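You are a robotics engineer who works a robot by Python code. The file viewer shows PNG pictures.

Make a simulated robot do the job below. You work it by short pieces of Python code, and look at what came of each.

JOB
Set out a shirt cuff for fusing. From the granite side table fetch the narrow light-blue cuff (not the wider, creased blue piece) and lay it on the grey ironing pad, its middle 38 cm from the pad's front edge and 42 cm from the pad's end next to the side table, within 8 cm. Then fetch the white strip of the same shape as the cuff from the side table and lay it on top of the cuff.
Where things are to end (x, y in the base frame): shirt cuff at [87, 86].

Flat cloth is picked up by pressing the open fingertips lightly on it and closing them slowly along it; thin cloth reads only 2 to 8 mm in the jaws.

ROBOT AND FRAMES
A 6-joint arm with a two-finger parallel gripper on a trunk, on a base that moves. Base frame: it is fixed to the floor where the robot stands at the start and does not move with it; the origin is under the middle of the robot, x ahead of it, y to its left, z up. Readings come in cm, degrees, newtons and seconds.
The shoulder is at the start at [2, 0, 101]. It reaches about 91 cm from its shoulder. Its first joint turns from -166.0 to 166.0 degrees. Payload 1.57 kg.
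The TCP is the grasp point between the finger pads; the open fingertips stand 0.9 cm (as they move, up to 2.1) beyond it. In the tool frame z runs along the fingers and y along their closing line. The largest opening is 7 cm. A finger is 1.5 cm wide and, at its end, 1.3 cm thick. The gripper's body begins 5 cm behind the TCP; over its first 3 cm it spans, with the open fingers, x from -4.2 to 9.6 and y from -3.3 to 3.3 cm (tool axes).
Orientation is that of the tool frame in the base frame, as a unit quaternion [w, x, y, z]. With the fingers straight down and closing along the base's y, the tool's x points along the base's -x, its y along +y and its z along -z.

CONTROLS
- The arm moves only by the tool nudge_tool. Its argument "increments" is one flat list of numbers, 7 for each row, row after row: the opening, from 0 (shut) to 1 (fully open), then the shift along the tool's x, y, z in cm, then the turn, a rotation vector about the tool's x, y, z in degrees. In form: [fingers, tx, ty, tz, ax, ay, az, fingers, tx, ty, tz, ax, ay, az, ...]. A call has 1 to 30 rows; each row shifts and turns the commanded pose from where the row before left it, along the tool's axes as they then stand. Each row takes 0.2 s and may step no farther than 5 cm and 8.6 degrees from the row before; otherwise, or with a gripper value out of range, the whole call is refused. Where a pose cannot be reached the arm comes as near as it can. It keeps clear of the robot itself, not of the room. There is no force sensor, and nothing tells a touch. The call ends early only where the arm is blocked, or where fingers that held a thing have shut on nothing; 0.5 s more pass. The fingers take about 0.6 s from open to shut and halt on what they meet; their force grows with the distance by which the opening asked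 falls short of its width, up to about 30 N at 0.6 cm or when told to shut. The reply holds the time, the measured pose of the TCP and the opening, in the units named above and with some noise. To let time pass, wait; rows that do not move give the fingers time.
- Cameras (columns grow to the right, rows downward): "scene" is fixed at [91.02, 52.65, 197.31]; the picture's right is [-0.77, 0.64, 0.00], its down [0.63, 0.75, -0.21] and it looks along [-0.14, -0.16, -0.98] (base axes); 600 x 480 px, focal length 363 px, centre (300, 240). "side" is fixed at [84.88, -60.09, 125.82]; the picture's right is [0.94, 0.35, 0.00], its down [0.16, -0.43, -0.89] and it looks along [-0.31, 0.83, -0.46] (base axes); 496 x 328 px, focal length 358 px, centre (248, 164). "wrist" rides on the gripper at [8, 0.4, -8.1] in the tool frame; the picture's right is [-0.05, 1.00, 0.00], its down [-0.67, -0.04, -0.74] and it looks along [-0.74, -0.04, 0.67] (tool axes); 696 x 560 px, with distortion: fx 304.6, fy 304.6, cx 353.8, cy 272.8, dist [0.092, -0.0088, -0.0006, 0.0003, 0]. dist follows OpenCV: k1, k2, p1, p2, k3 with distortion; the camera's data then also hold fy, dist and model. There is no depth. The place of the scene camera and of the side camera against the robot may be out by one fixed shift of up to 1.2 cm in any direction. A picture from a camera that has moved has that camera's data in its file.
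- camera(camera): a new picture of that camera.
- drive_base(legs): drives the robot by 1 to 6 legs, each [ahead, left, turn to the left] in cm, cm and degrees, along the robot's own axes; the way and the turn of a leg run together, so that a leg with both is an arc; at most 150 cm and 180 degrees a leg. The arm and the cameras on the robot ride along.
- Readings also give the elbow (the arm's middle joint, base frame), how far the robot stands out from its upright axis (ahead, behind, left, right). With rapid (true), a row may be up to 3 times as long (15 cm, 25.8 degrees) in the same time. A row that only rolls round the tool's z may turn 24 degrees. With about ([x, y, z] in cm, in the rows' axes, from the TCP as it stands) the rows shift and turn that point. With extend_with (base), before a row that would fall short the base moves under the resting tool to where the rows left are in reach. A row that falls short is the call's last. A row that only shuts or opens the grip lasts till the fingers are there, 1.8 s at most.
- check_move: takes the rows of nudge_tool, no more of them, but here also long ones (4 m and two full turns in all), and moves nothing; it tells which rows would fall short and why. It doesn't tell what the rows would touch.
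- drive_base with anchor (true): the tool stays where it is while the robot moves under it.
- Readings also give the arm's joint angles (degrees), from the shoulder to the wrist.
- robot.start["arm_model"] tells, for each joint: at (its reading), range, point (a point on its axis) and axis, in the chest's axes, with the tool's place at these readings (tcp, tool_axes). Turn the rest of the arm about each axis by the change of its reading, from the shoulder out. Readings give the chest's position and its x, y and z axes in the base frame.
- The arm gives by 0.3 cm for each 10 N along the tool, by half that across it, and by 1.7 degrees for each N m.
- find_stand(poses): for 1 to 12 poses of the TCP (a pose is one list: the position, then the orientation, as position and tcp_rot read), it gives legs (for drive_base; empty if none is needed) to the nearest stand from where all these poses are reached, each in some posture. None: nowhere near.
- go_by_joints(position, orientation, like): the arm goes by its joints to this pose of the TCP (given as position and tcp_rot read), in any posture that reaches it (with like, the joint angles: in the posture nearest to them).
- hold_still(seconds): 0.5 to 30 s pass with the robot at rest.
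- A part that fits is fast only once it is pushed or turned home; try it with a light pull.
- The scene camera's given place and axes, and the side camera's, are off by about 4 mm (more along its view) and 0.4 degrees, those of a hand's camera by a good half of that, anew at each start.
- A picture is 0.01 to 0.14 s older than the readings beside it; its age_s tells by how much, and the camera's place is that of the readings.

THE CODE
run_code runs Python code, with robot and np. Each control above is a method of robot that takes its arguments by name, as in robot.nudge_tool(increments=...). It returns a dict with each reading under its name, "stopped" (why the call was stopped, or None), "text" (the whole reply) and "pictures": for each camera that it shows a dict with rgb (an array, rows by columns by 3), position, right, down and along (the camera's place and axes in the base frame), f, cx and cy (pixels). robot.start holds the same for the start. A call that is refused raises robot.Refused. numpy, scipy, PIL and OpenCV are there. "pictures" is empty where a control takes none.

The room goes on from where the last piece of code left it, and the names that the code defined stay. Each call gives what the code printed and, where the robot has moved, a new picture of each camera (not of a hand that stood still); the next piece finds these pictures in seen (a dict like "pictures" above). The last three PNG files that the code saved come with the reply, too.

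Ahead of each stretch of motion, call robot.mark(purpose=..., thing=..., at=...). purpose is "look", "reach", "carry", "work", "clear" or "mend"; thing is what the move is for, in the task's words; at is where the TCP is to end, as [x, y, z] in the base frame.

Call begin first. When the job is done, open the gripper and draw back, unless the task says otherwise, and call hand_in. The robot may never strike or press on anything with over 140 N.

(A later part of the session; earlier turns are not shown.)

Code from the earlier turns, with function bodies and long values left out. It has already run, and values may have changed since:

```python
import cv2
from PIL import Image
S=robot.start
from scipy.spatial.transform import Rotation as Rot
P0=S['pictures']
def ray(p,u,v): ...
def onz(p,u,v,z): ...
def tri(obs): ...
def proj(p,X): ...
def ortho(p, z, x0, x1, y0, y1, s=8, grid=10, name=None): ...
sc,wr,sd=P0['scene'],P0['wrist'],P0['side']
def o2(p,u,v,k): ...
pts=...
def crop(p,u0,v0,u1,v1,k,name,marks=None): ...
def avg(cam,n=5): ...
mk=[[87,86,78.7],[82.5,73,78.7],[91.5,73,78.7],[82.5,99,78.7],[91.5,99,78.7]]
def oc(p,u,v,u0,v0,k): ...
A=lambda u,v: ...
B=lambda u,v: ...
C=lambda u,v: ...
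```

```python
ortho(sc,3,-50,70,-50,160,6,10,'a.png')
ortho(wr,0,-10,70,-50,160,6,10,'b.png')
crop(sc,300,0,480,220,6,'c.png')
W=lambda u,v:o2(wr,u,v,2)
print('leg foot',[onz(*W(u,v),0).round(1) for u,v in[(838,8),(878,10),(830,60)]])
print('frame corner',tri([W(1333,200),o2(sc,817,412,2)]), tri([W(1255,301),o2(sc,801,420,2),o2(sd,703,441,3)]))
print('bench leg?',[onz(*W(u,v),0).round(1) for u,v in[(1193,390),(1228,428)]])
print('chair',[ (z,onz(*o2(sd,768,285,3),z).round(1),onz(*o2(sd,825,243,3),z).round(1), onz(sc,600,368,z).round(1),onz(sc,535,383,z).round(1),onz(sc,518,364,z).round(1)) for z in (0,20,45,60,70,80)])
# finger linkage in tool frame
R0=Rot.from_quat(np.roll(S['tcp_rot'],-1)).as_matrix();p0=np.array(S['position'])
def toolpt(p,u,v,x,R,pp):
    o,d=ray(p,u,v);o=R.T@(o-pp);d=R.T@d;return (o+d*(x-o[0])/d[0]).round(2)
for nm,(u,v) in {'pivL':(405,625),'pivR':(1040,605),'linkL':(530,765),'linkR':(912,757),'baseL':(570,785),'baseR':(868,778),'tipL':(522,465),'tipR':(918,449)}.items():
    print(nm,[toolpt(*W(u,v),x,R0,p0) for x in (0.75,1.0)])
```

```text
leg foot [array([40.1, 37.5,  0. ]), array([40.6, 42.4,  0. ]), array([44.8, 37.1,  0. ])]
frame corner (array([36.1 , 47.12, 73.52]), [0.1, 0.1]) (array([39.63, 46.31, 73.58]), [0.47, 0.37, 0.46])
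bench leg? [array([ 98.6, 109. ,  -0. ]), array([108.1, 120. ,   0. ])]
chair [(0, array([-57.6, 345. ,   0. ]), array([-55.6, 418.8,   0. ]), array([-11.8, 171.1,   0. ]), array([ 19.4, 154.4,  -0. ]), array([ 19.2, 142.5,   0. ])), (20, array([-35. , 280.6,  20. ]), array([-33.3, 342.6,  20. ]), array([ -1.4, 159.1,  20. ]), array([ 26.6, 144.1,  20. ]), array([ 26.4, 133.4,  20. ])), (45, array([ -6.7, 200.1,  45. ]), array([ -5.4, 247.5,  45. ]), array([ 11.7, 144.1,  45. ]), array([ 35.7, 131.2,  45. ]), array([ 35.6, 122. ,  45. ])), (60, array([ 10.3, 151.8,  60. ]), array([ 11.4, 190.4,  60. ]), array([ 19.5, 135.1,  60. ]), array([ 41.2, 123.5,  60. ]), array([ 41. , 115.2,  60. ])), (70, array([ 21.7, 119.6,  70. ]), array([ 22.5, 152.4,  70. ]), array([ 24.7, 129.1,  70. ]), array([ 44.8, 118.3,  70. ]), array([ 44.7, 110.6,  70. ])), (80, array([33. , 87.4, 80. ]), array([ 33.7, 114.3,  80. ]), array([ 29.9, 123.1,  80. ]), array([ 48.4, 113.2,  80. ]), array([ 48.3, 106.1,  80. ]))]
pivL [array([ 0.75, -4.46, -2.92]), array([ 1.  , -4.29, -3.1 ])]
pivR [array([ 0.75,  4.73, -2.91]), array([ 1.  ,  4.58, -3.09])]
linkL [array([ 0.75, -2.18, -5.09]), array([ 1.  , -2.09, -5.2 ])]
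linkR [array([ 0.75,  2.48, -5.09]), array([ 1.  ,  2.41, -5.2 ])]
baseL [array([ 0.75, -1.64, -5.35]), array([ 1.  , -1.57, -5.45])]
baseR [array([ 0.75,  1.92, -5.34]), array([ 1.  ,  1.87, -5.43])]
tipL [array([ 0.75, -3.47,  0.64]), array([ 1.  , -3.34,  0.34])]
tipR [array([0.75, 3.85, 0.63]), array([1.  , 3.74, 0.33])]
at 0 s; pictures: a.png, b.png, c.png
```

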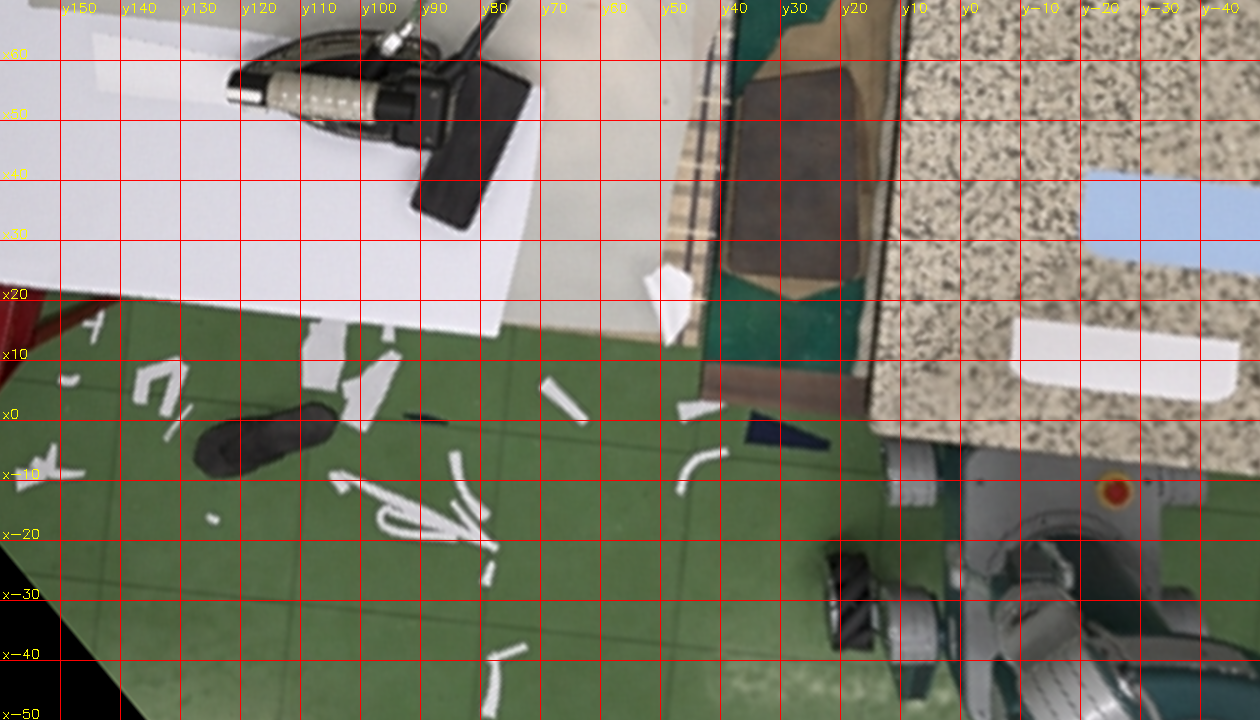

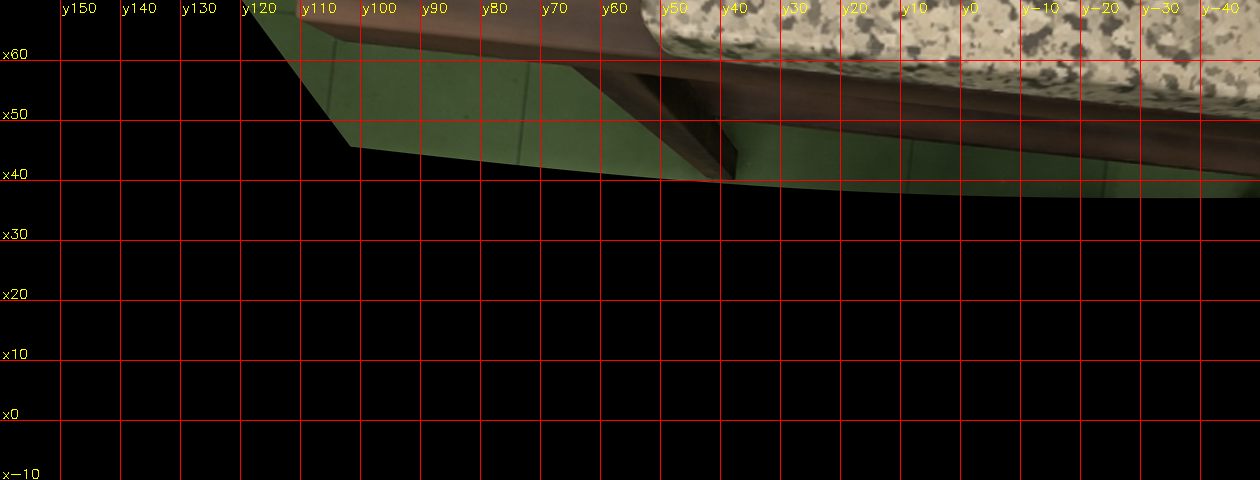

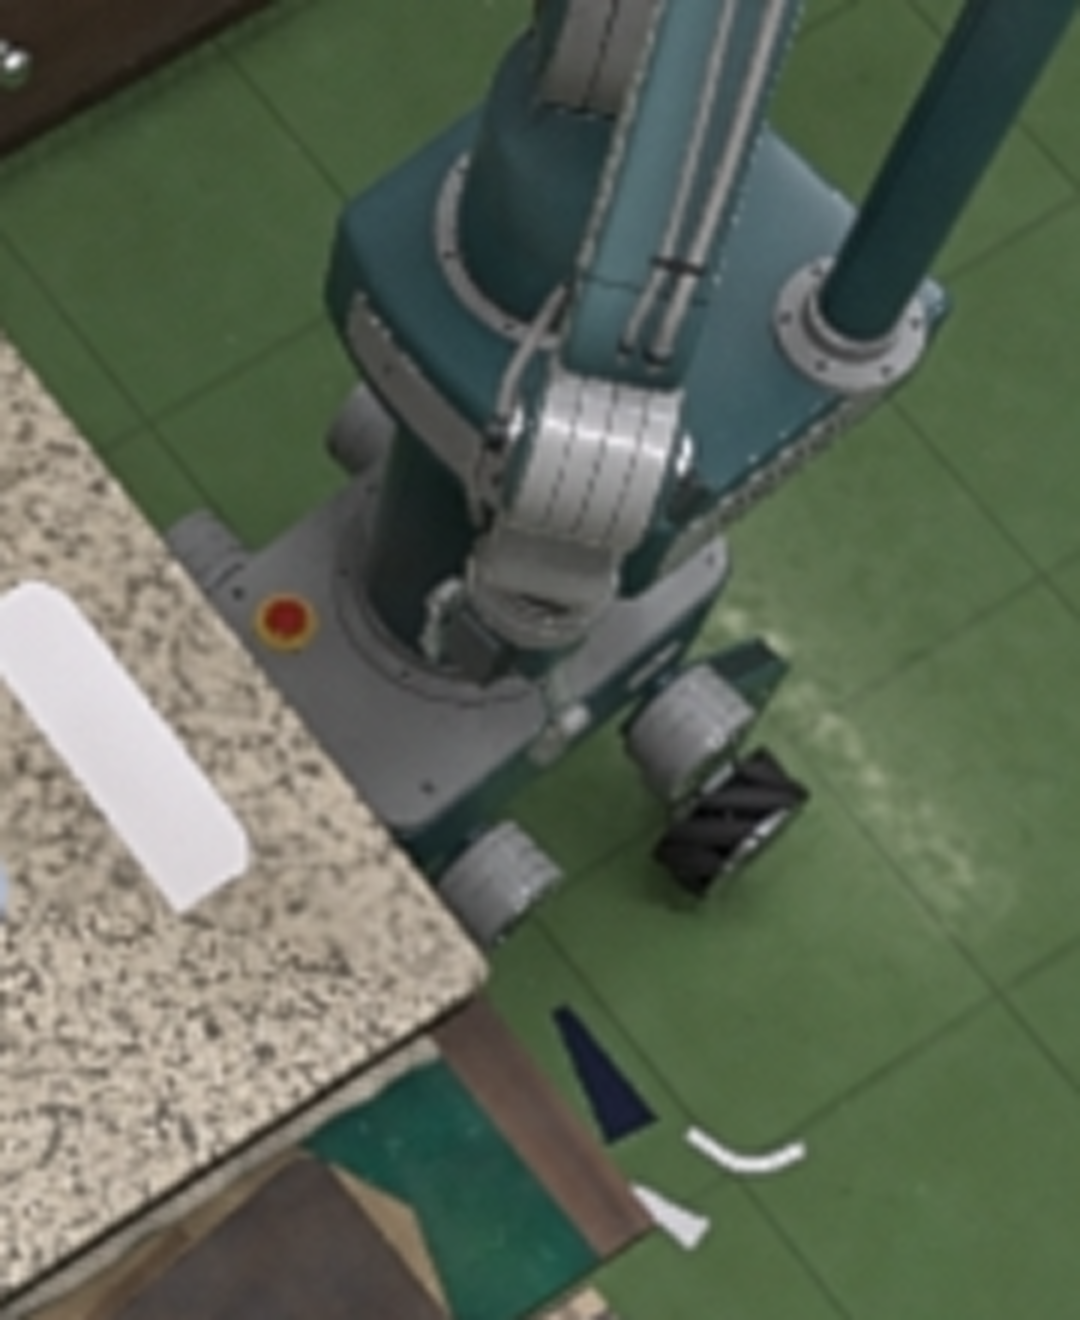

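```python
from scipy.spatial.transform import Slerp
r=robot.camera(camera='wrist');print(r['text'], list(r.keys()))
def Rq(q): return Rot.from_quat(np.roll(q,-1))
def qR(R): return np.roll(R.as_quat(),1)
DOWN=Rot.from_matrix(np.diag([-1.,1,-1]))
def ori(yaw=0,lean=0,roll=0):
    # lean>0: fingers point ahead ; roll>0: fingers point to +y
    return Rot.from_euler('z',yaw,degrees=True)*Rot.from_euler('y',-lean,degrees=True)*Rot.from_euler('x',roll,degrees=True)*DOWN
def rows_from(p,R,poses):
    out=[]
    for g,q,Q in poses:
        t=R.inv().apply(np.array(q,float)-p);a=(R.inv()*Q).as_rotvec(degrees=True)
        out+= [float(g),*map(float,t),*map(float,a)];p=np.array(q,float);R=Q
    return out
def path(p,R,g0,wps,Q,g1,step=3.5,astep=6,nmin=1):
    # smooth Bezier through control points wps, eased
    ctrl=np.array([p]+list(wps),float);from math import comb
    t=np.linspace(0,1,400);n=len(ctrl)-1
    c=sum(comb(n,i)*(t**i*(1-t)**(n-i))[:,None]*ctrl[i] for i in range(n+1))
    s=np.r_[0,np.cumsum(np.linalg.norm(np.diff(c,axis=0),axis=1))]
    ang=np.degrees((R.inv()*Q).magnitude())
    N=int(max(nmin,np.ceil(1.3*s[-1]/step),np.ceil(1.3*ang/astep)))
    sl=Slerp([0,1],Rot.concatenate([R,Q]));out=[]
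    for k in range(1,N+1):
        u=k/N;e=0.5*u+0.5*(0.5-0.5*np.cos(np.pi*u));e=min(1,e)
        out.append((g0+(g1-g0)*e,np.array([np.interp(e*s[-1],s,c[:,j]) for j in range(3)]),sl(e)))
    return out
cmd={'p':np.array(S['position'],float),'R':Rq(S['tcp_rot']),'g':1.0}
def run(poses,**kw):
    global last
    last=robot.nudge_tool(increments=rows_from(cmd['p'],cmd['R'],poses),**kw)
    cmd['g'],cmd['p'],cmd['R']=poses[-1][0],np.array(poses[-1][1],float),poses[-1][2]
    print(last['text']);print('cmd',cmd['p'].round(2),qR(cmd['R']).round(3),'stopped',last['stopped'])
    return last
def chk(poses):
    print(robot.check_move(increments=rows_from(cmd['p'],cmd['R'],poses))['text'])
for z in (75.3,75.6,76):
    print(z,[onz(*W(u,v),z).round(2)[:2] for u,v in [(540,632),(160,623),(602,471),(139,447)]])
ps=path(cmd['p'],cmd['R'],1,[[52,6,93.5],[56.4,3.6,84]],ori(-6),6/7)
print(len(ps));chk(ps)
print([onz(*o2(sd,795,440,3),z).round(1) for z in (74,72,70,68)])
```

```text
taken ['stopped', 'text', 'taken', 'pictures']
75.3 [array([62.77,  7.74]), array([ 59.8 , -18.04]), array([46.91, 15.39]), array([44.4 , -8.14])]
75.6 [array([62.33,  7.91]), array([ 59.39, -17.58]), array([46.65, 15.47]), array([44.17, -7.79])]
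76 [array([61.74,  8.14]), array([ 58.85, -16.96]), array([46.31, 15.58]), array([43.86, -7.32])]
13
every row is in reach
[array([50.2, 48.5, 74. ]), array([48.9, 52.7, 72. ]), array([47.5, 56.8, 70. ]), array([46.2, 61. , 68. ])]
at 0 s; pictures: scene, wrist, side
```

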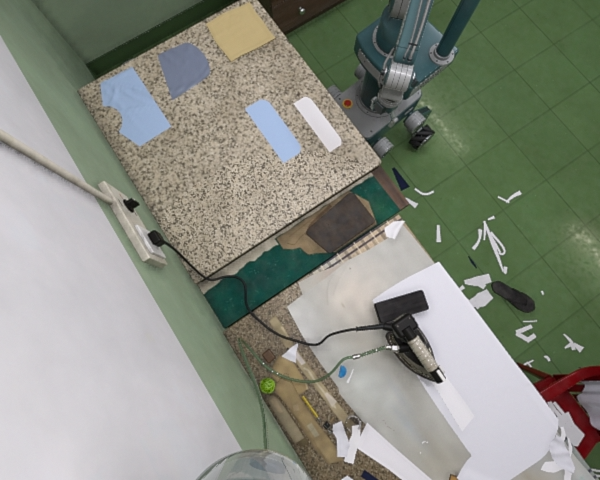

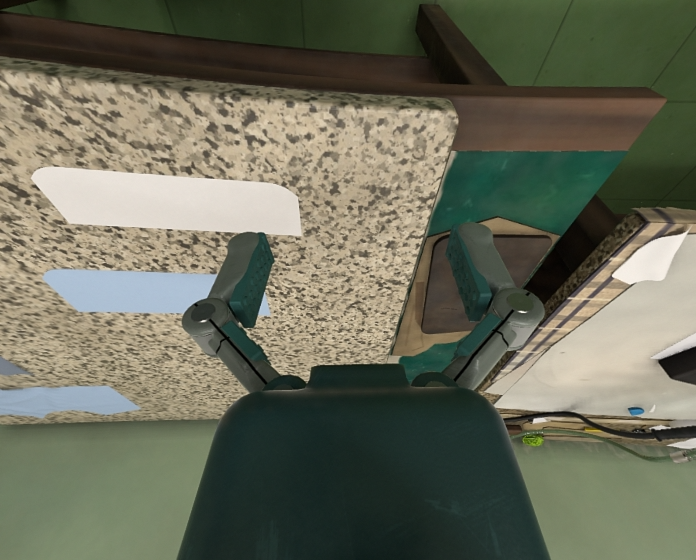

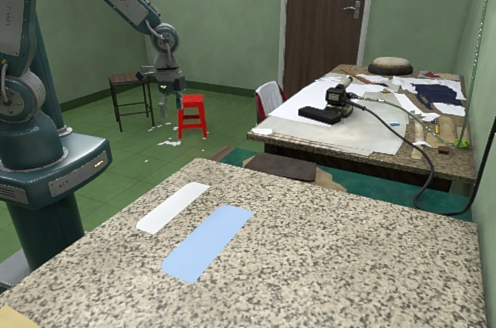

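```python
robot.mark(purpose='reach',thing='shirt cuff',at=[56.7,3.4,77])
ps=path(cmd['p'],cmd['R'],1,[[55,4.5,93.5],[56.7,3.4,82]],ori(-6),6/7,step=4)
r1=run(ps);print(r1['pictures'].keys())
```

```text
time_s: 3.5
position: [56.47, 3.25, 82.13]
tcp_rot: [0.0, 0.051, 0.999, 0.003]
finger_gap: 6.08
joint angles: [-3.4, 42.6, 0.0, 94.6, 0.6, 42.7, 8.8]
elbow: [29.31, 1.49, 124.88]
joints allow a turn about the tool's z of: [160.0, -180.0]
robot x, y, heading: [-0.28, -0.31, -0.1]
stands out: [61.4, 32.5, 28.5, 28.5]
chest position: [0.18, 0.01, 100.84]
chest axes: [[1.0, 0.0, -0.0016], [0.0, 1.0, -0.0008], [0.0016, 0.0008, 1.0]]
cmd [56.7  3.4 82. ] [0.    0.052 0.999 0.   ] stopped None
dict_keys([])
at 3 s; pictures: scene, wrist, side
```

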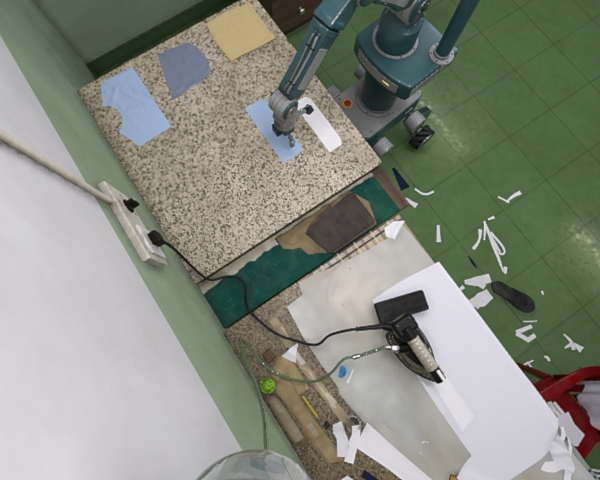

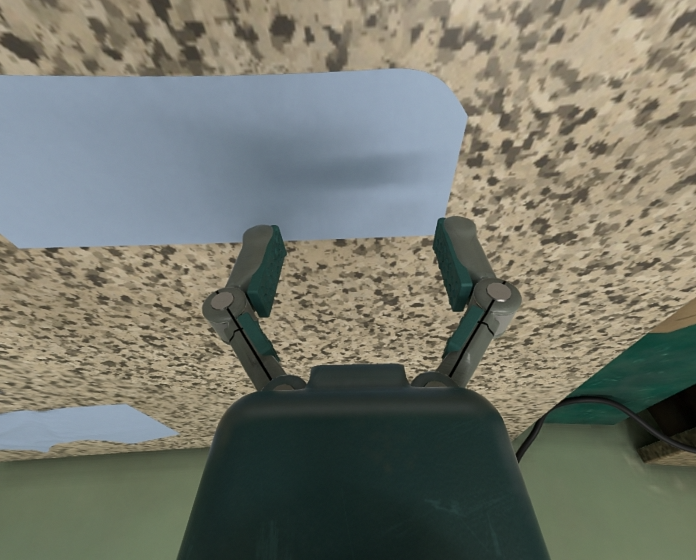

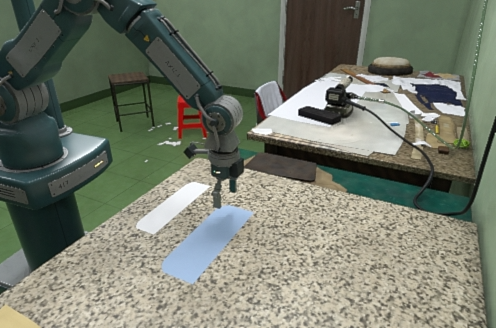

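```python
w1=seen['wrist'];P1=dict(seen)
print({k:v for k,v in w1.items() if k!='rgb'})
def matches(pa,pb,z,x0,x1,y0,y1,s=16,half=40,srch=30,stepc=3,thr=.6):
    a=cv2.cvtColor(ortho(pa,z,x0,x1,y0,y1,s,0),cv2.COLOR_RGB2GRAY);b=cv2.cvtColor(ortho(pb,z,x0,x1,y0,y1,s,0),cv2.COLOR_RGB2GRAY)
    a=cv2.GaussianBlur(a,(0,0),1.5);b=cv2.GaussianBlur(b,(0,0),1.5)
    out=[];m=half+srch
    for r in range(m,a.shape[0]-m,int(stepc*s)):
        for c in range(m,a.shape[1]-m,int(stepc*s)):
            t=b[r-half:r+half,c-half:c+half]
            if t.min()<5 or t.std()<8: continue
            res=cv2.matchTemplate(a[r-m:r+m,c-m:c+m],t,cv2.TM_CCOEFF_NORMED)
            _,mx,_,(j,i)=cv2.minMaxLoc(res)
            if mx<thr or i in(0,2*srch) or j in (0,2*srch): continue
            di=.5*(res[i-1,j]-res[i+1,j])/(res[i-1,j]-2*mx+res[i+1,j]);dj=.5*(res[i,j-1]-res[i,j+1])/(res[i,j-1]-2*mx+res[i,j+1])
            Xb=np.array([x1-r/s,y1-c/s,z]);Xa=Xb-np.array([i+di-srch,j+dj-srch,0])/s
            X,e=tri([(pa,*proj(pa,Xa)[0]),(pb,*proj(pb,Xb)[0])])
            out.append((Xb,Xa,mx,X,e[0]))
    return out
M=matches(wr,w1,75.8,40,75,-20,30,half=24,thr=.75)
for m in M: print(m[0][:2].round(1),(m[1]-m[0])[:2].round(2),round(m[2],2),m[3],m[4])
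ortho(w1,75.8,40,70,-25,25,20,5,'a.png');crop(w1,180,200,540,400,4,'b.png');crop(wr,180,200,540,400,4,'c.png')
```

```text
{'position': array([48.58,  4.59, 90.19]), 'right': array([0.1522, 0.9883, 0.0062]), 'down': array([ 0.6594, -0.1061,  0.7443]), 'along': array([ 0.7362, -0.1092, -0.6678]), 'f': 304.6, 'cx': 353.8, 'cy': 272.8, 'fy': 304.6, 'dist': array([ 0.092 , -0.0088, -0.0006,  0.0003,  0.    ]), 'model': 'radial', 'age_s': 0.042}
[71.6 23.6] [0.23 0.43] 0.95 [72.18 24.06 75.54] 0.07
[71.6 20.6] [0.23 0.38] 0.95 [72.17 20.99 75.54] 0.07
[71.6 17.6] [0.24 0.33] 0.95 [72.16 17.91 75.56] 0.07
[71.6  8.6] [0.21 0.16] 0.86 [72.06  8.7  75.61] 0.06
[71.6  5.6] [0.23 0.13] 0.94 [72.07  5.66 75.6 ] 0.07
[ 71.6 -12.4] [ 0.22 -0.21] 0.88 [ 70.05 -11.24  76.78] 0.02
[ 71.6 -15.4] [ 0.23 -0.27] 0.92 [ 70.8  -14.73  76.34] 0.07
[68.6 20.6] [0.19 0.39] 0.94 [69.11 20.99 75.55] 0.07
[68.6 17.6] [0.19 0.32] 0.96 [69.08 17.91 75.56] 0.07
[68.6  5.6] [0.18 0.12] 0.95 [68.96  5.66 75.64] 0.06
[ 68.6 -12.4] [ 0.18 -0.21] 0.95 [ 67.93 -11.85  76.3 ] 0.05
[ 68.6 -15.4] [ 0.18 -0.28] 0.94 [ 68.53 -15.35  75.91] 0.08
[65.6 20.6] [0.13 0.4 ] 0.97 [66.04 21.   75.54] 0.07
[65.6 17.6] [0.14 0.34] 0.97 [66.02 17.91 75.56] 0.07
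[65.6 14.6] [0.14 0.28] 0.96 [66.   14.84 75.57] 0.07
[65.6 -6.4] [-1.55  0.66] 0.78 [68.65 -8.64 73.01] 0.28
[ 65.6 -12.4] [ 0.12 -0.21] 0.97 [ 65.44 -12.26  75.97] 0.06
[ 65.6 -15.4] [ 0.13 -0.28] 0.95 [ 65.74 -15.58  75.75] 0.08
[62.6 17.6] [0.08 0.34] 0.97 [62.95 17.91 75.55] 0.07
[62.6 14.6] [0.08 0.28] 0.98 [62.93 14.84 75.57] 0.06
[62.6 -6.4] [-1.61  1.77] 0.89 [66.84 -9.29 71.61] 0.3
[62.6 -9.4] [ 0.06 -0.14] 0.95 [62.52 -9.33 75.9 ] 0.04
[ 62.6 -12.4] [ 0.06 -0.2 ] 0.95 [ 62.66 -12.49  75.78] 0.07
[ 62.6 -15.4] [ 0.05 -0.26] 0.98 [ 62.82 -15.72  75.65] 0.08
[59.6 14.6] [0.03 0.29] 0.97 [59.87 14.84 75.57] 0.06
[59.6 11.6] [0.01 0.24] 0.98 [59.85 11.77 75.59] 0.05
[59.6 -9.4] [ 0.03 -0.13] 0.95 [59.61 -9.42 75.82] 0.05
[ 59.6 -12.4] [ 0.02 -0.19] 0.95 [ 59.71 -12.58  75.71] 0.07
[ 59.6 -15.4] [ 0.02 -0.25] 0.96 [ 59.77 -15.71  75.65] 0.08
[56.6 14.6] [-0.04  0.29] 0.98 [56.81 14.83 75.57] 0.05
[56.6 11.6] [-0.03  0.25] 0.98 [56.79 11.77 75.58] 0.05
[53.6 11.6] [-0.09  0.26] 0.93 [53.74 11.77 75.57] 0.04
at 3 s; pictures: a.png, b.png, c.png
```

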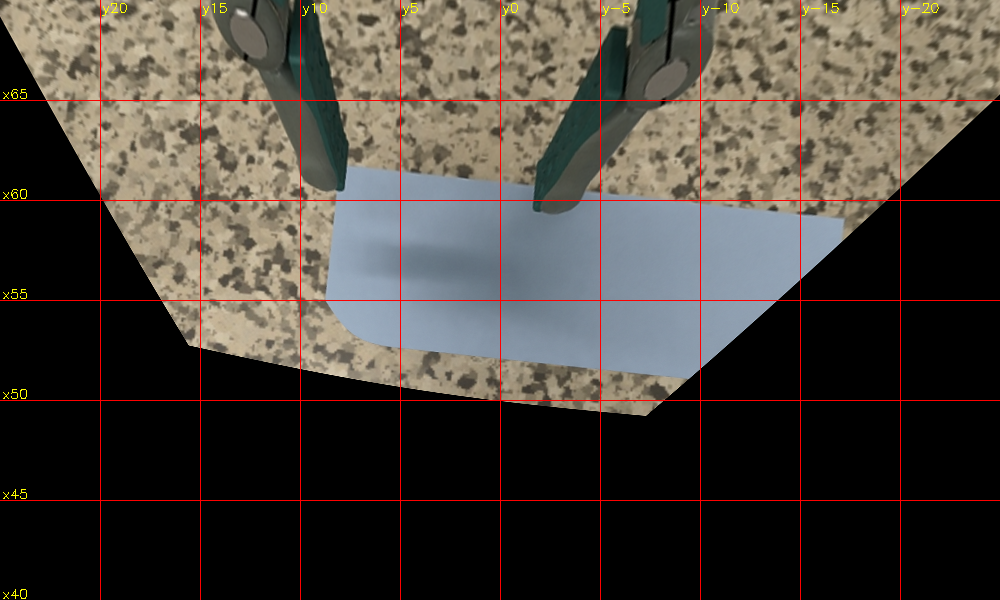

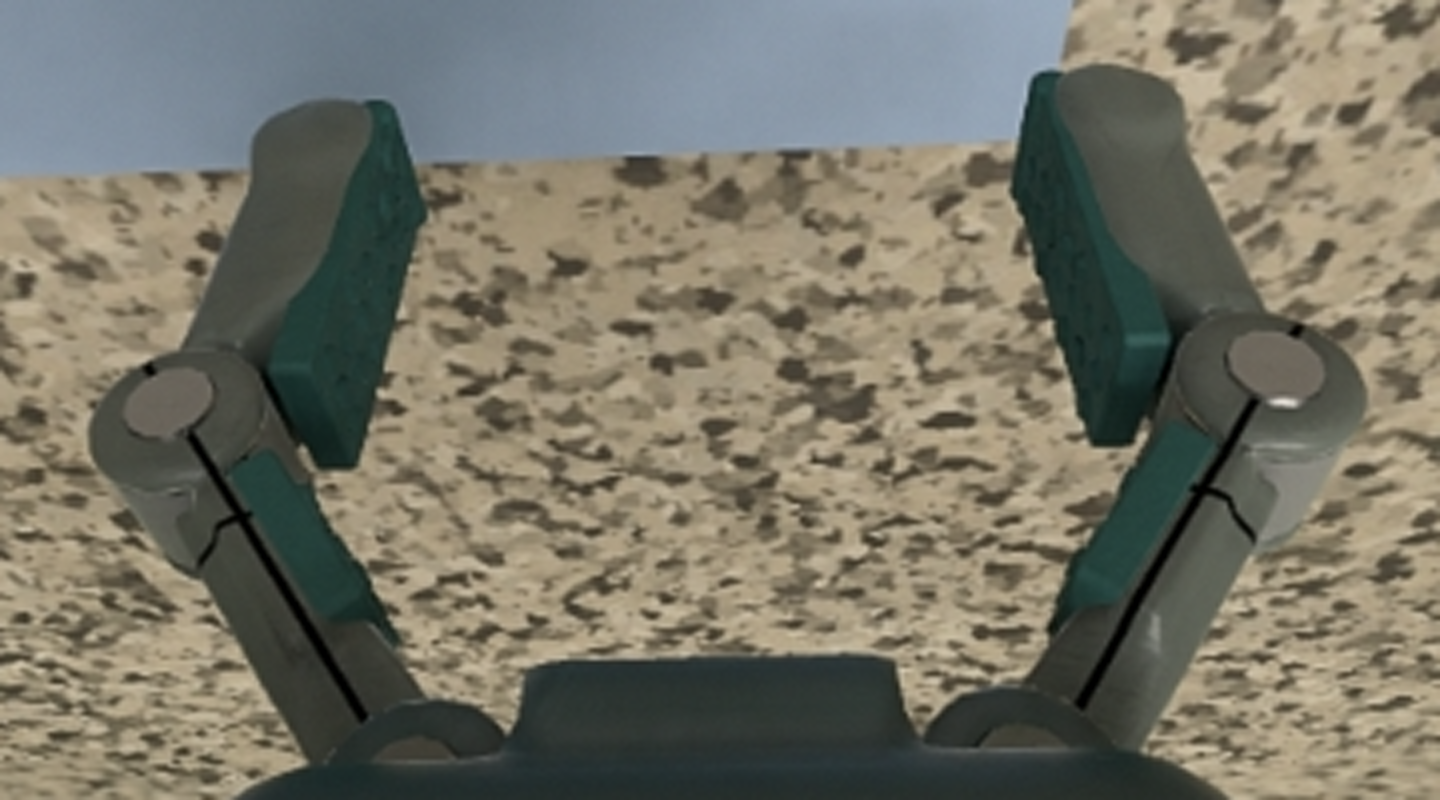

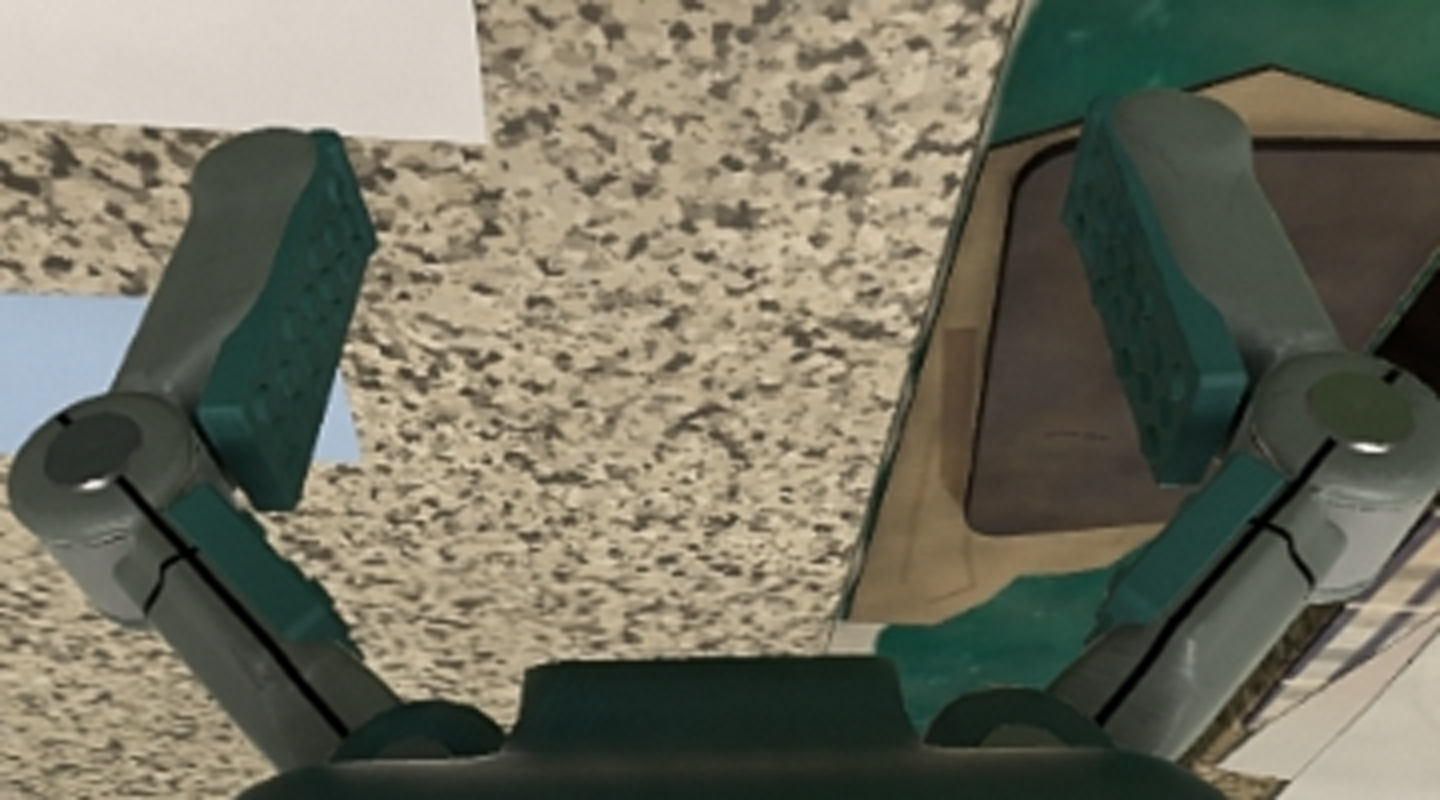

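```python
R1=Rq(r1['tcp_rot']).as_matrix();p1=np.array(r1['position'])
def pair(p,R,pp,a,b,gap):
    o,da=ray(*oc(p,*a,180,200,4));_,db=ray(*oc(p,*b,180,200,4))
    o=R.T@(o-pp);da=R.T@da;db=R.T@db
    da/=np.hypot(da[0],da[2]);db/=np.hypot(db[0],db[2]);t=gap/(db[1]-da[1])
    return o.round(2),(o+da*t).round(2),(o+db*t).round(2)
print(pair(w1,R1,p1,(393,106),(1032,77),6.08));print(pair(w1,R1,p1,(428,212),(1011,190),6.08))
print(pair(wr,R0,p0,(341,136),(1088,103),6.94));print(pair(wr,R0,p0,(378,242),(1061,214),6.94))
for x in (.75,1.0):
  print([toolpt(*oc(w1,u,v,180,200,4),x,R1,p1) for u,v in [(168,402),(1276,369)]],[toolpt(*oc(wr,u,v,180,200,4),x,R0,p0) for u,v in [(92,449),(1361,411)]])
print([onz(w1,u,v,75.65).round(2) for u,v in [(467,118),(448,215),(405,68),(17,247),(430,236),(100,76)]])
```

```text
(array([ 7.99,  0.58, -8.05]), array([ 0.56, -2.73,  1.16]), array([0.58, 3.35, 1.18]))
(array([ 7.99,  0.58, -8.05]), array([-0.88, -2.71,  1.18]), array([-0.88,  3.37,  1.19]))
(array([ 8.13,  0.41, -8.19]), array([ 0.69, -3.33,  0.63]), array([0.71, 3.61, 0.64]))
(array([ 8.13,  0.41, -8.19]), array([-0.71, -3.33,  0.61]), array([-0.7 ,  3.61,  0.63]))
[array([ 0.75, -3.75, -2.47]), array([ 0.75,  4.39, -2.49])] [array([ 0.75, -4.46, -2.9 ]), array([ 0.75,  4.73, -2.91])]
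[array([ 1.  , -3.61, -2.67]), array([ 1.  ,  4.26, -2.68])] [array([ 1.  , -4.29, -3.08]), array([ 1.  ,  4.58, -3.09])]
[array([55.16,  8.79, 75.65]), array([60.48,  8.43, 75.65]), array([52.82,  6.1 , 75.65]), array([ 59.11, -17.42,  75.65]), array([61.95,  7.46, 75.65]), array([51.5 , -5.93, 75.65])]
at 3 s; pictures: none, as the robot has not moved
```

```python
def ext(g): return float(np.interp(g,[0,1,2,3,4,5,6,7],[2.08,2.1,2.05,1.95,1.8,1.58,1.28,.9]))
Q=ori(-6)
ps=[(6/7,[56.95,3.5,80.3],Q),(6/7,[57.2,3.6,78.6],Q),(6/7,[57.2,3.6,77.5],Q),(6/7,[57.2,3.6,76.9],Q),(6/7,[57.2,3.6,76.5],Q)]
r2=run(ps)
```

```text
time_s: 5.0
position: [57.04, 3.59, 76.84]
tcp_rot: [0.0, 0.052, 0.999, 0.001]
finger_gap: 5.94
joint angles: [-3.6, 48.9, 0.0, 92.8, 0.2, 38.2, 9.4]
elbow: [31.97, 2.09, 121.89]
joints allow a turn about the tool's z of: [160.0, -180.0]
robot x, y, heading: [-0.28, -0.31, -0.1]
stands out: [61.9, 32.5, 28.5, 28.5]
chest position: [0.16, 0.01, 100.84]
chest axes: [[1.0, 0.0, -0.0013], [0.0, 1.0, -0.0008], [0.0013, 0.0008, 1.0]]
cmd [57.2  3.6 76.5] [0.    0.052 0.999 0.   ] stopped None
at 5 s; pictures: scene, wrist, side
```

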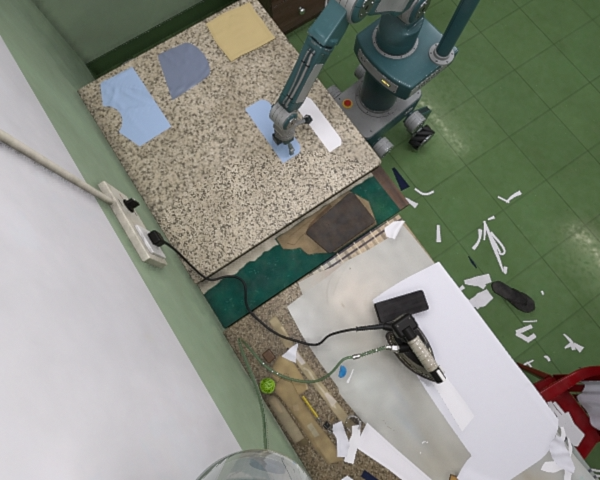

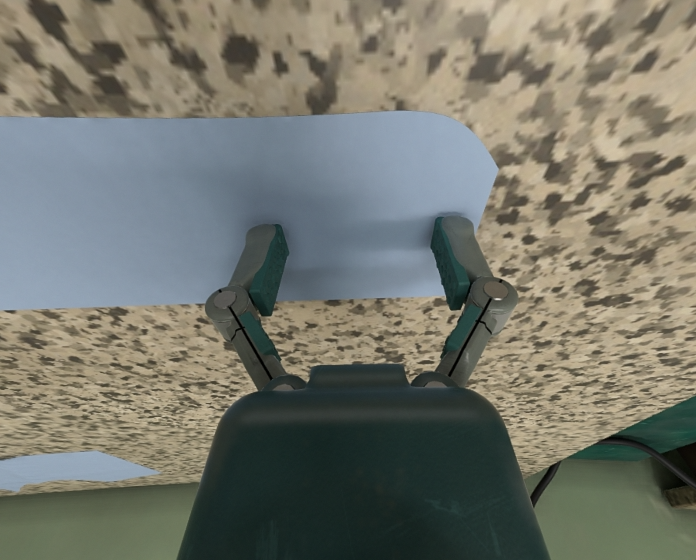

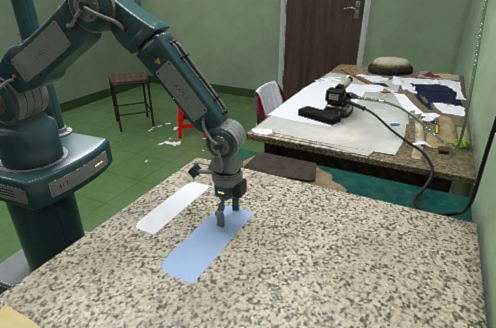

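```python
w2=seen['wrist'];print(w2['position'])
M=matches(w1,w2,75.57,48,70,-12,22,half=24,thr=.85,stepc=2)
obj=np.array([m[1] for m in M]);uv=proj(w2,np.array([m[0] for m in M]))
K=np.array([[304.6,0,353.8],[0,304.6,272.8],[0,0,1.]]);D=np.array(w2['dist'],float)
ok,rv,tv,inl=cv2.solvePnPRansac(obj,uv,K,D,reprojectionError=1.0)
Rm=cv2.Rodrigues(rv)[0];print(len(M),len(inl),(-Rm.T@tv).ravel(),Rm.round(4))
print([robot.camera(camera='wrist')['pictures']['wrist']['position'] for i in range(4)])
```

```text
[49.11  4.8  85.08]
Traceback (most recent call last):
  File "code11", line 7, in <module>
    Rm=cv2.Rodrigues(rv)[0];print(len(M),len(inl),(-Rm.T@tv).ravel(),Rm.round(4))
                                         ~~~^^^^^
TypeError: object of type 'NoneType' has no len()
at 5 s; pictures: none, as the robot has not moved
```

```python
from scipy.optimize import least_squares
def fitpose(pb,obj,uv):
    def mk(x):
        q=dict(pb);Rr=Rot.from_rotvec(x[3:]);q['position']=pb['position']+x[:3]
        for k in('right','down','along'):q[k]=Rr.apply(np.array(pb[k]))
        return q
    s=least_squares(lambda x:(proj(mk(x),obj)-uv).ravel(),np.zeros(6),loss='cauchy',f_scale=.7)
    return mk(s.x),np.median(abs(s.fun)),np.degrees(s.x[3:]).round(2)
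good=[m for m in M if np.linalg.norm(m[1]-m[0])<.5]
q,e,rr=fitpose(w2,np.array([m[1] for m in good]),proj(w2,np.array([m[0] for m in good])))
print(len(M),len(good),q['position'],e,rr)
```

```text
40 33 [49.07183978  4.81897238 85.06621744] 0.05698499020925851 [-0.05 -0.06  0.12]
at 5 s; pictures: none, as the robot has not moved
```

```python
gs=[5.5,5,4.5,4,3.5,3,2.5,2,1.5,0,0]
ps=[(g/7,[57.2,3.6,76.55+ext(g)-ext(6)],Q) for g in gs]
r3=run(ps)
```

```text
time_s: 7.9
position: [56.89, 3.64, 77.64]
tcp_rot: [0.0, 0.054, 0.999, 0.0]
finger_gap: 0.17
joint angles: [-3.7, 48.1, 0.0, 93.0, 0.1, 38.9, 9.7]
elbow: [31.47, 1.9, 122.58]
joints allow a turn about the tool's z of: [160.0, -180.0]
robot x, y, heading: [-0.28, -0.31, -0.1]
stands out: [61.9, 32.5, 28.5, 28.5]
chest position: [0.17, 0.02, 100.84]
chest axes: [[1.0, 0.0, -0.0015], [0.0, 1.0, -0.0009], [0.0015, 0.0009, 1.0]]
cmd [57.2   3.6  77.35] [0.    0.052 0.999 0.   ] stopped None
at 8 s; pictures: scene, wrist, side
```

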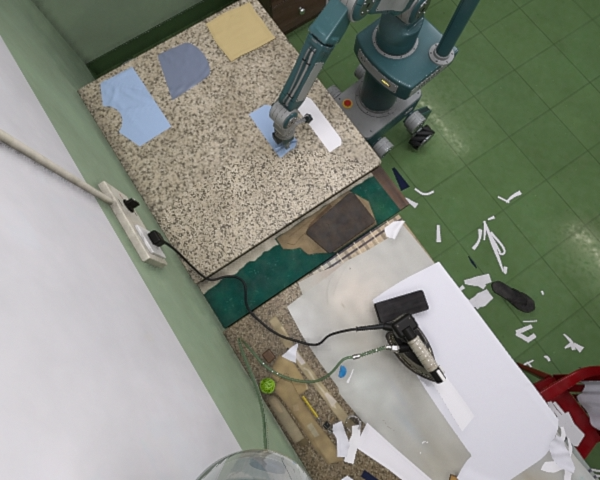

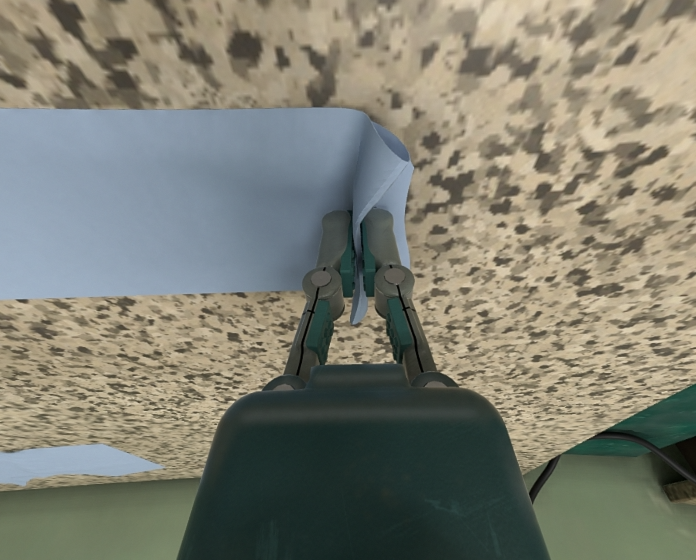

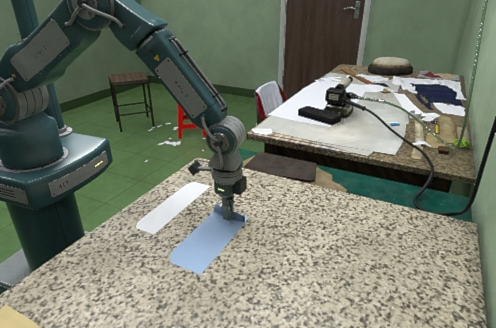

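```python
robot.mark(purpose='carry',thing='shirt cuff',at=[87,95.5,81])
ps=path(cmd['p'],cmd['R'],0,[[57.2,1,92],[57.2,3,116]],Q,0,step=3.6)
chk(ps)
r4=run(ps)
```

```text
every row is in reach
time_s: 11.8
position: [56.92, 2.94, 116.08]
tcp_rot: [-0.002, 0.053, 0.999, 0.0]
finger_gap: 0.17
joint angles: [-2.9, 25.5, 0.0, 65.3, 0.1, 89.3, 9.1]
elbow: [20.8, 1.05, 132.13]
joints allow a turn about the tool's z of: [160.0, -180.0]
robot x, y, heading: [-0.28, -0.31, -0.1]
stands out: [61.3, 32.5, 28.5, 28.5]
chest position: [0.16, 0.01, 100.84]
chest axes: [[1.0, 0.0, -0.0014], [0.0, 1.0, -0.0008], [0.0014, 0.0008, 1.0]]
cmd [ 57.2   3.  116. ] [0.    0.052 0.999 0.   ] stopped None
at 12 s; pictures: scene, wrist, side
```

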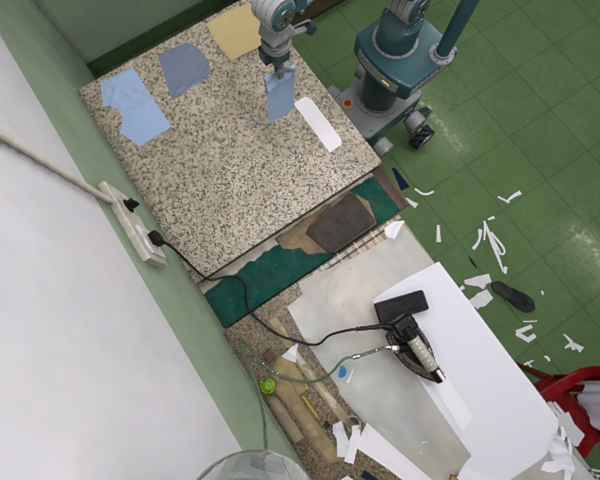

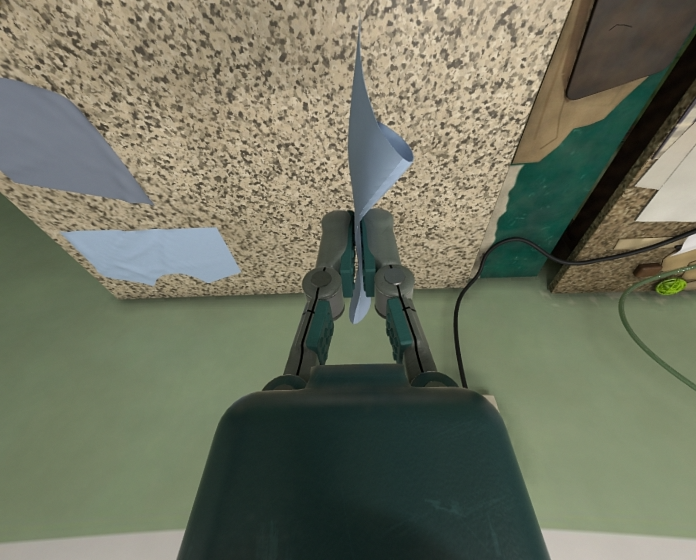

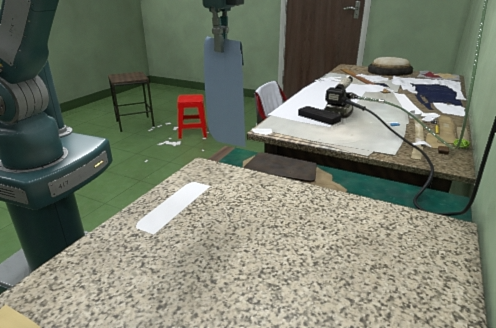

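```python
P4=dict(seen)
def ony(p,u,v,y):
    o,d=ray(p,u,v);return o+d*(y-o[1])/d[1]
print('hang bottom',ony(seen['side'],232,146,3).round(1),'top',ony(seen['side'],221,52,3).round(1))
def leg(cur,tgt):
    d=np.array(tgt[:2])-np.array(cur[:2]);th=np.radians(tgt[2]-cur[2]);a=-(np.radians(cur[2])+th/2)
    v=np.array([[np.cos(a),-np.sin(a)],[np.sin(a),np.cos(a)]])@d/np.sinc(th/2/np.pi)
    return [float(v[0]),float(v[1]),float(tgt[2]-cur[2])]
def drive(tgts):
    global last
    cur=last['robot x, y, heading'];c0=cur;L=[]
    for t in tgts: L.append(leg(cur,t));cur=t
    print(np.round(L,1))
    last=robot.drive_base(legs=L);print(last['text'],last['stopped'])
    c1=last['robot x, y, heading'];Rz=Rot.from_euler('z',c1[2]-c0[2],degrees=True)
    cmd['p']=Rz.apply(cmd['p']-[c0[0],c0[1],0])+[c1[0],c1[1],0];cmd['R']=Rz*cmd['R'];print('cmd',cmd['p'].round(2),qR(cmd['R']).round(3))
drive([[-0.3,80,4]])
```

```text
hang bottom [57.5  3.  94.6] top [ 55.7   3.  113.7]
[[ 2.7 80.3  4.1]]
time_s: 16.0
position: [56.11, 88.3, 116.06]
tcp_rot: [-0.001, 0.015, 1.0, 0.001]
finger_gap: 0.17
joint angles: [-2.6, 25.4, 0.0, 65.3, 0.2, 89.3, 8.8]
elbow: [20.37, 83.49, 131.84]
robot x, y, heading: [-0.3, 80.86, 4.6]
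stands out: [61.3, 33.0, 31.6, 31.3]
chest position: [-0.24, 81.24, 100.86]
chest axes: [[0.9969, 0.0782, -0.0014], [-0.0782, 0.9969, -0.0037], [0.0011, 0.0038, 1.0]] None
cmd [ 56.72  88.87 116.  ] [0.    0.011 1.    0.   ]
at 16 s; pictures: scene, wrist, side
```

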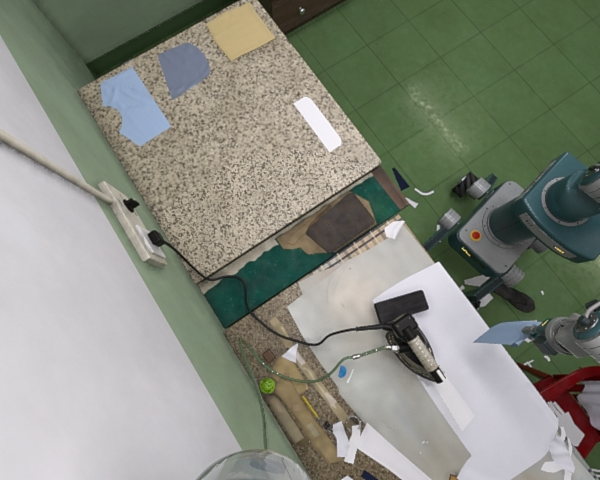

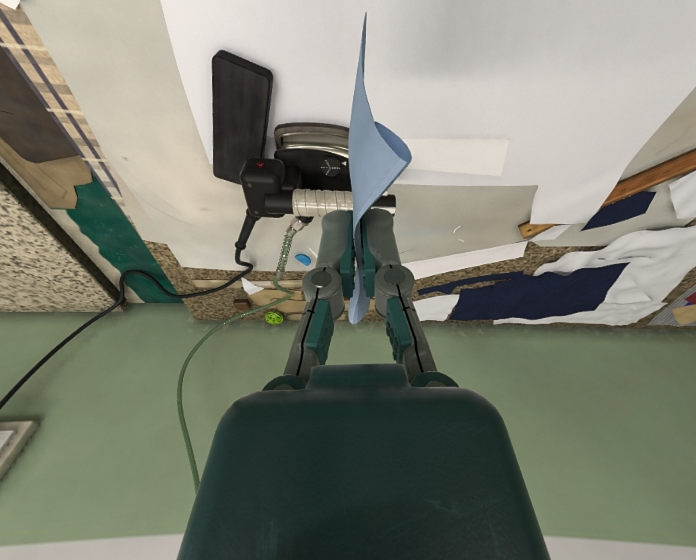

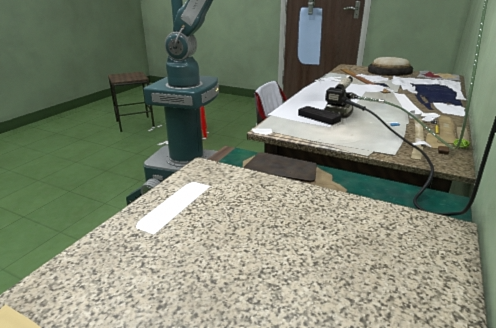

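```python
P5=dict(seen);w5=seen['wrist']
print('handle front',tri([A(1105,580),B(440,225),(w5,392,203)]),'chalk',tri([C(938,670),(w5,303,259.5)]))
drive([[19.3,82,13]])
```

```text
handle front (array([71.61, 90.64, 90.62]), [1.35, 0.39, 1.21]) chalk (array([93.15, 74.34, 78.96]), [0.12, 0.12])
[[19.6 -1.9  8.4]]
time_s: 19.0
position: [73.94, 97.35, 116.06]
tcp_rot: [-0.001, -0.057, 0.998, 0.001]
finger_gap: 0.17
joint angles: [-2.9, 25.4, 0.0, 65.4, 0.1, 89.3, 9.1]
elbow: [39.17, 87.51, 132.1]
robot x, y, heading: [19.36, 81.99, 12.4]
stands out: [61.2, 37.2, 32.4, 32.5]
chest position: [19.15, 82.14, 100.87]
chest axes: [[0.975, 0.2221, -0.0014], [-0.2221, 0.975, -0.0007], [0.0012, 0.001, 1.0]] None
cmd [ 74.76  97.66 116.  ] [ 0.    -0.057  0.998  0.   ]
at 19 s; pictures: scene, wrist, side
```

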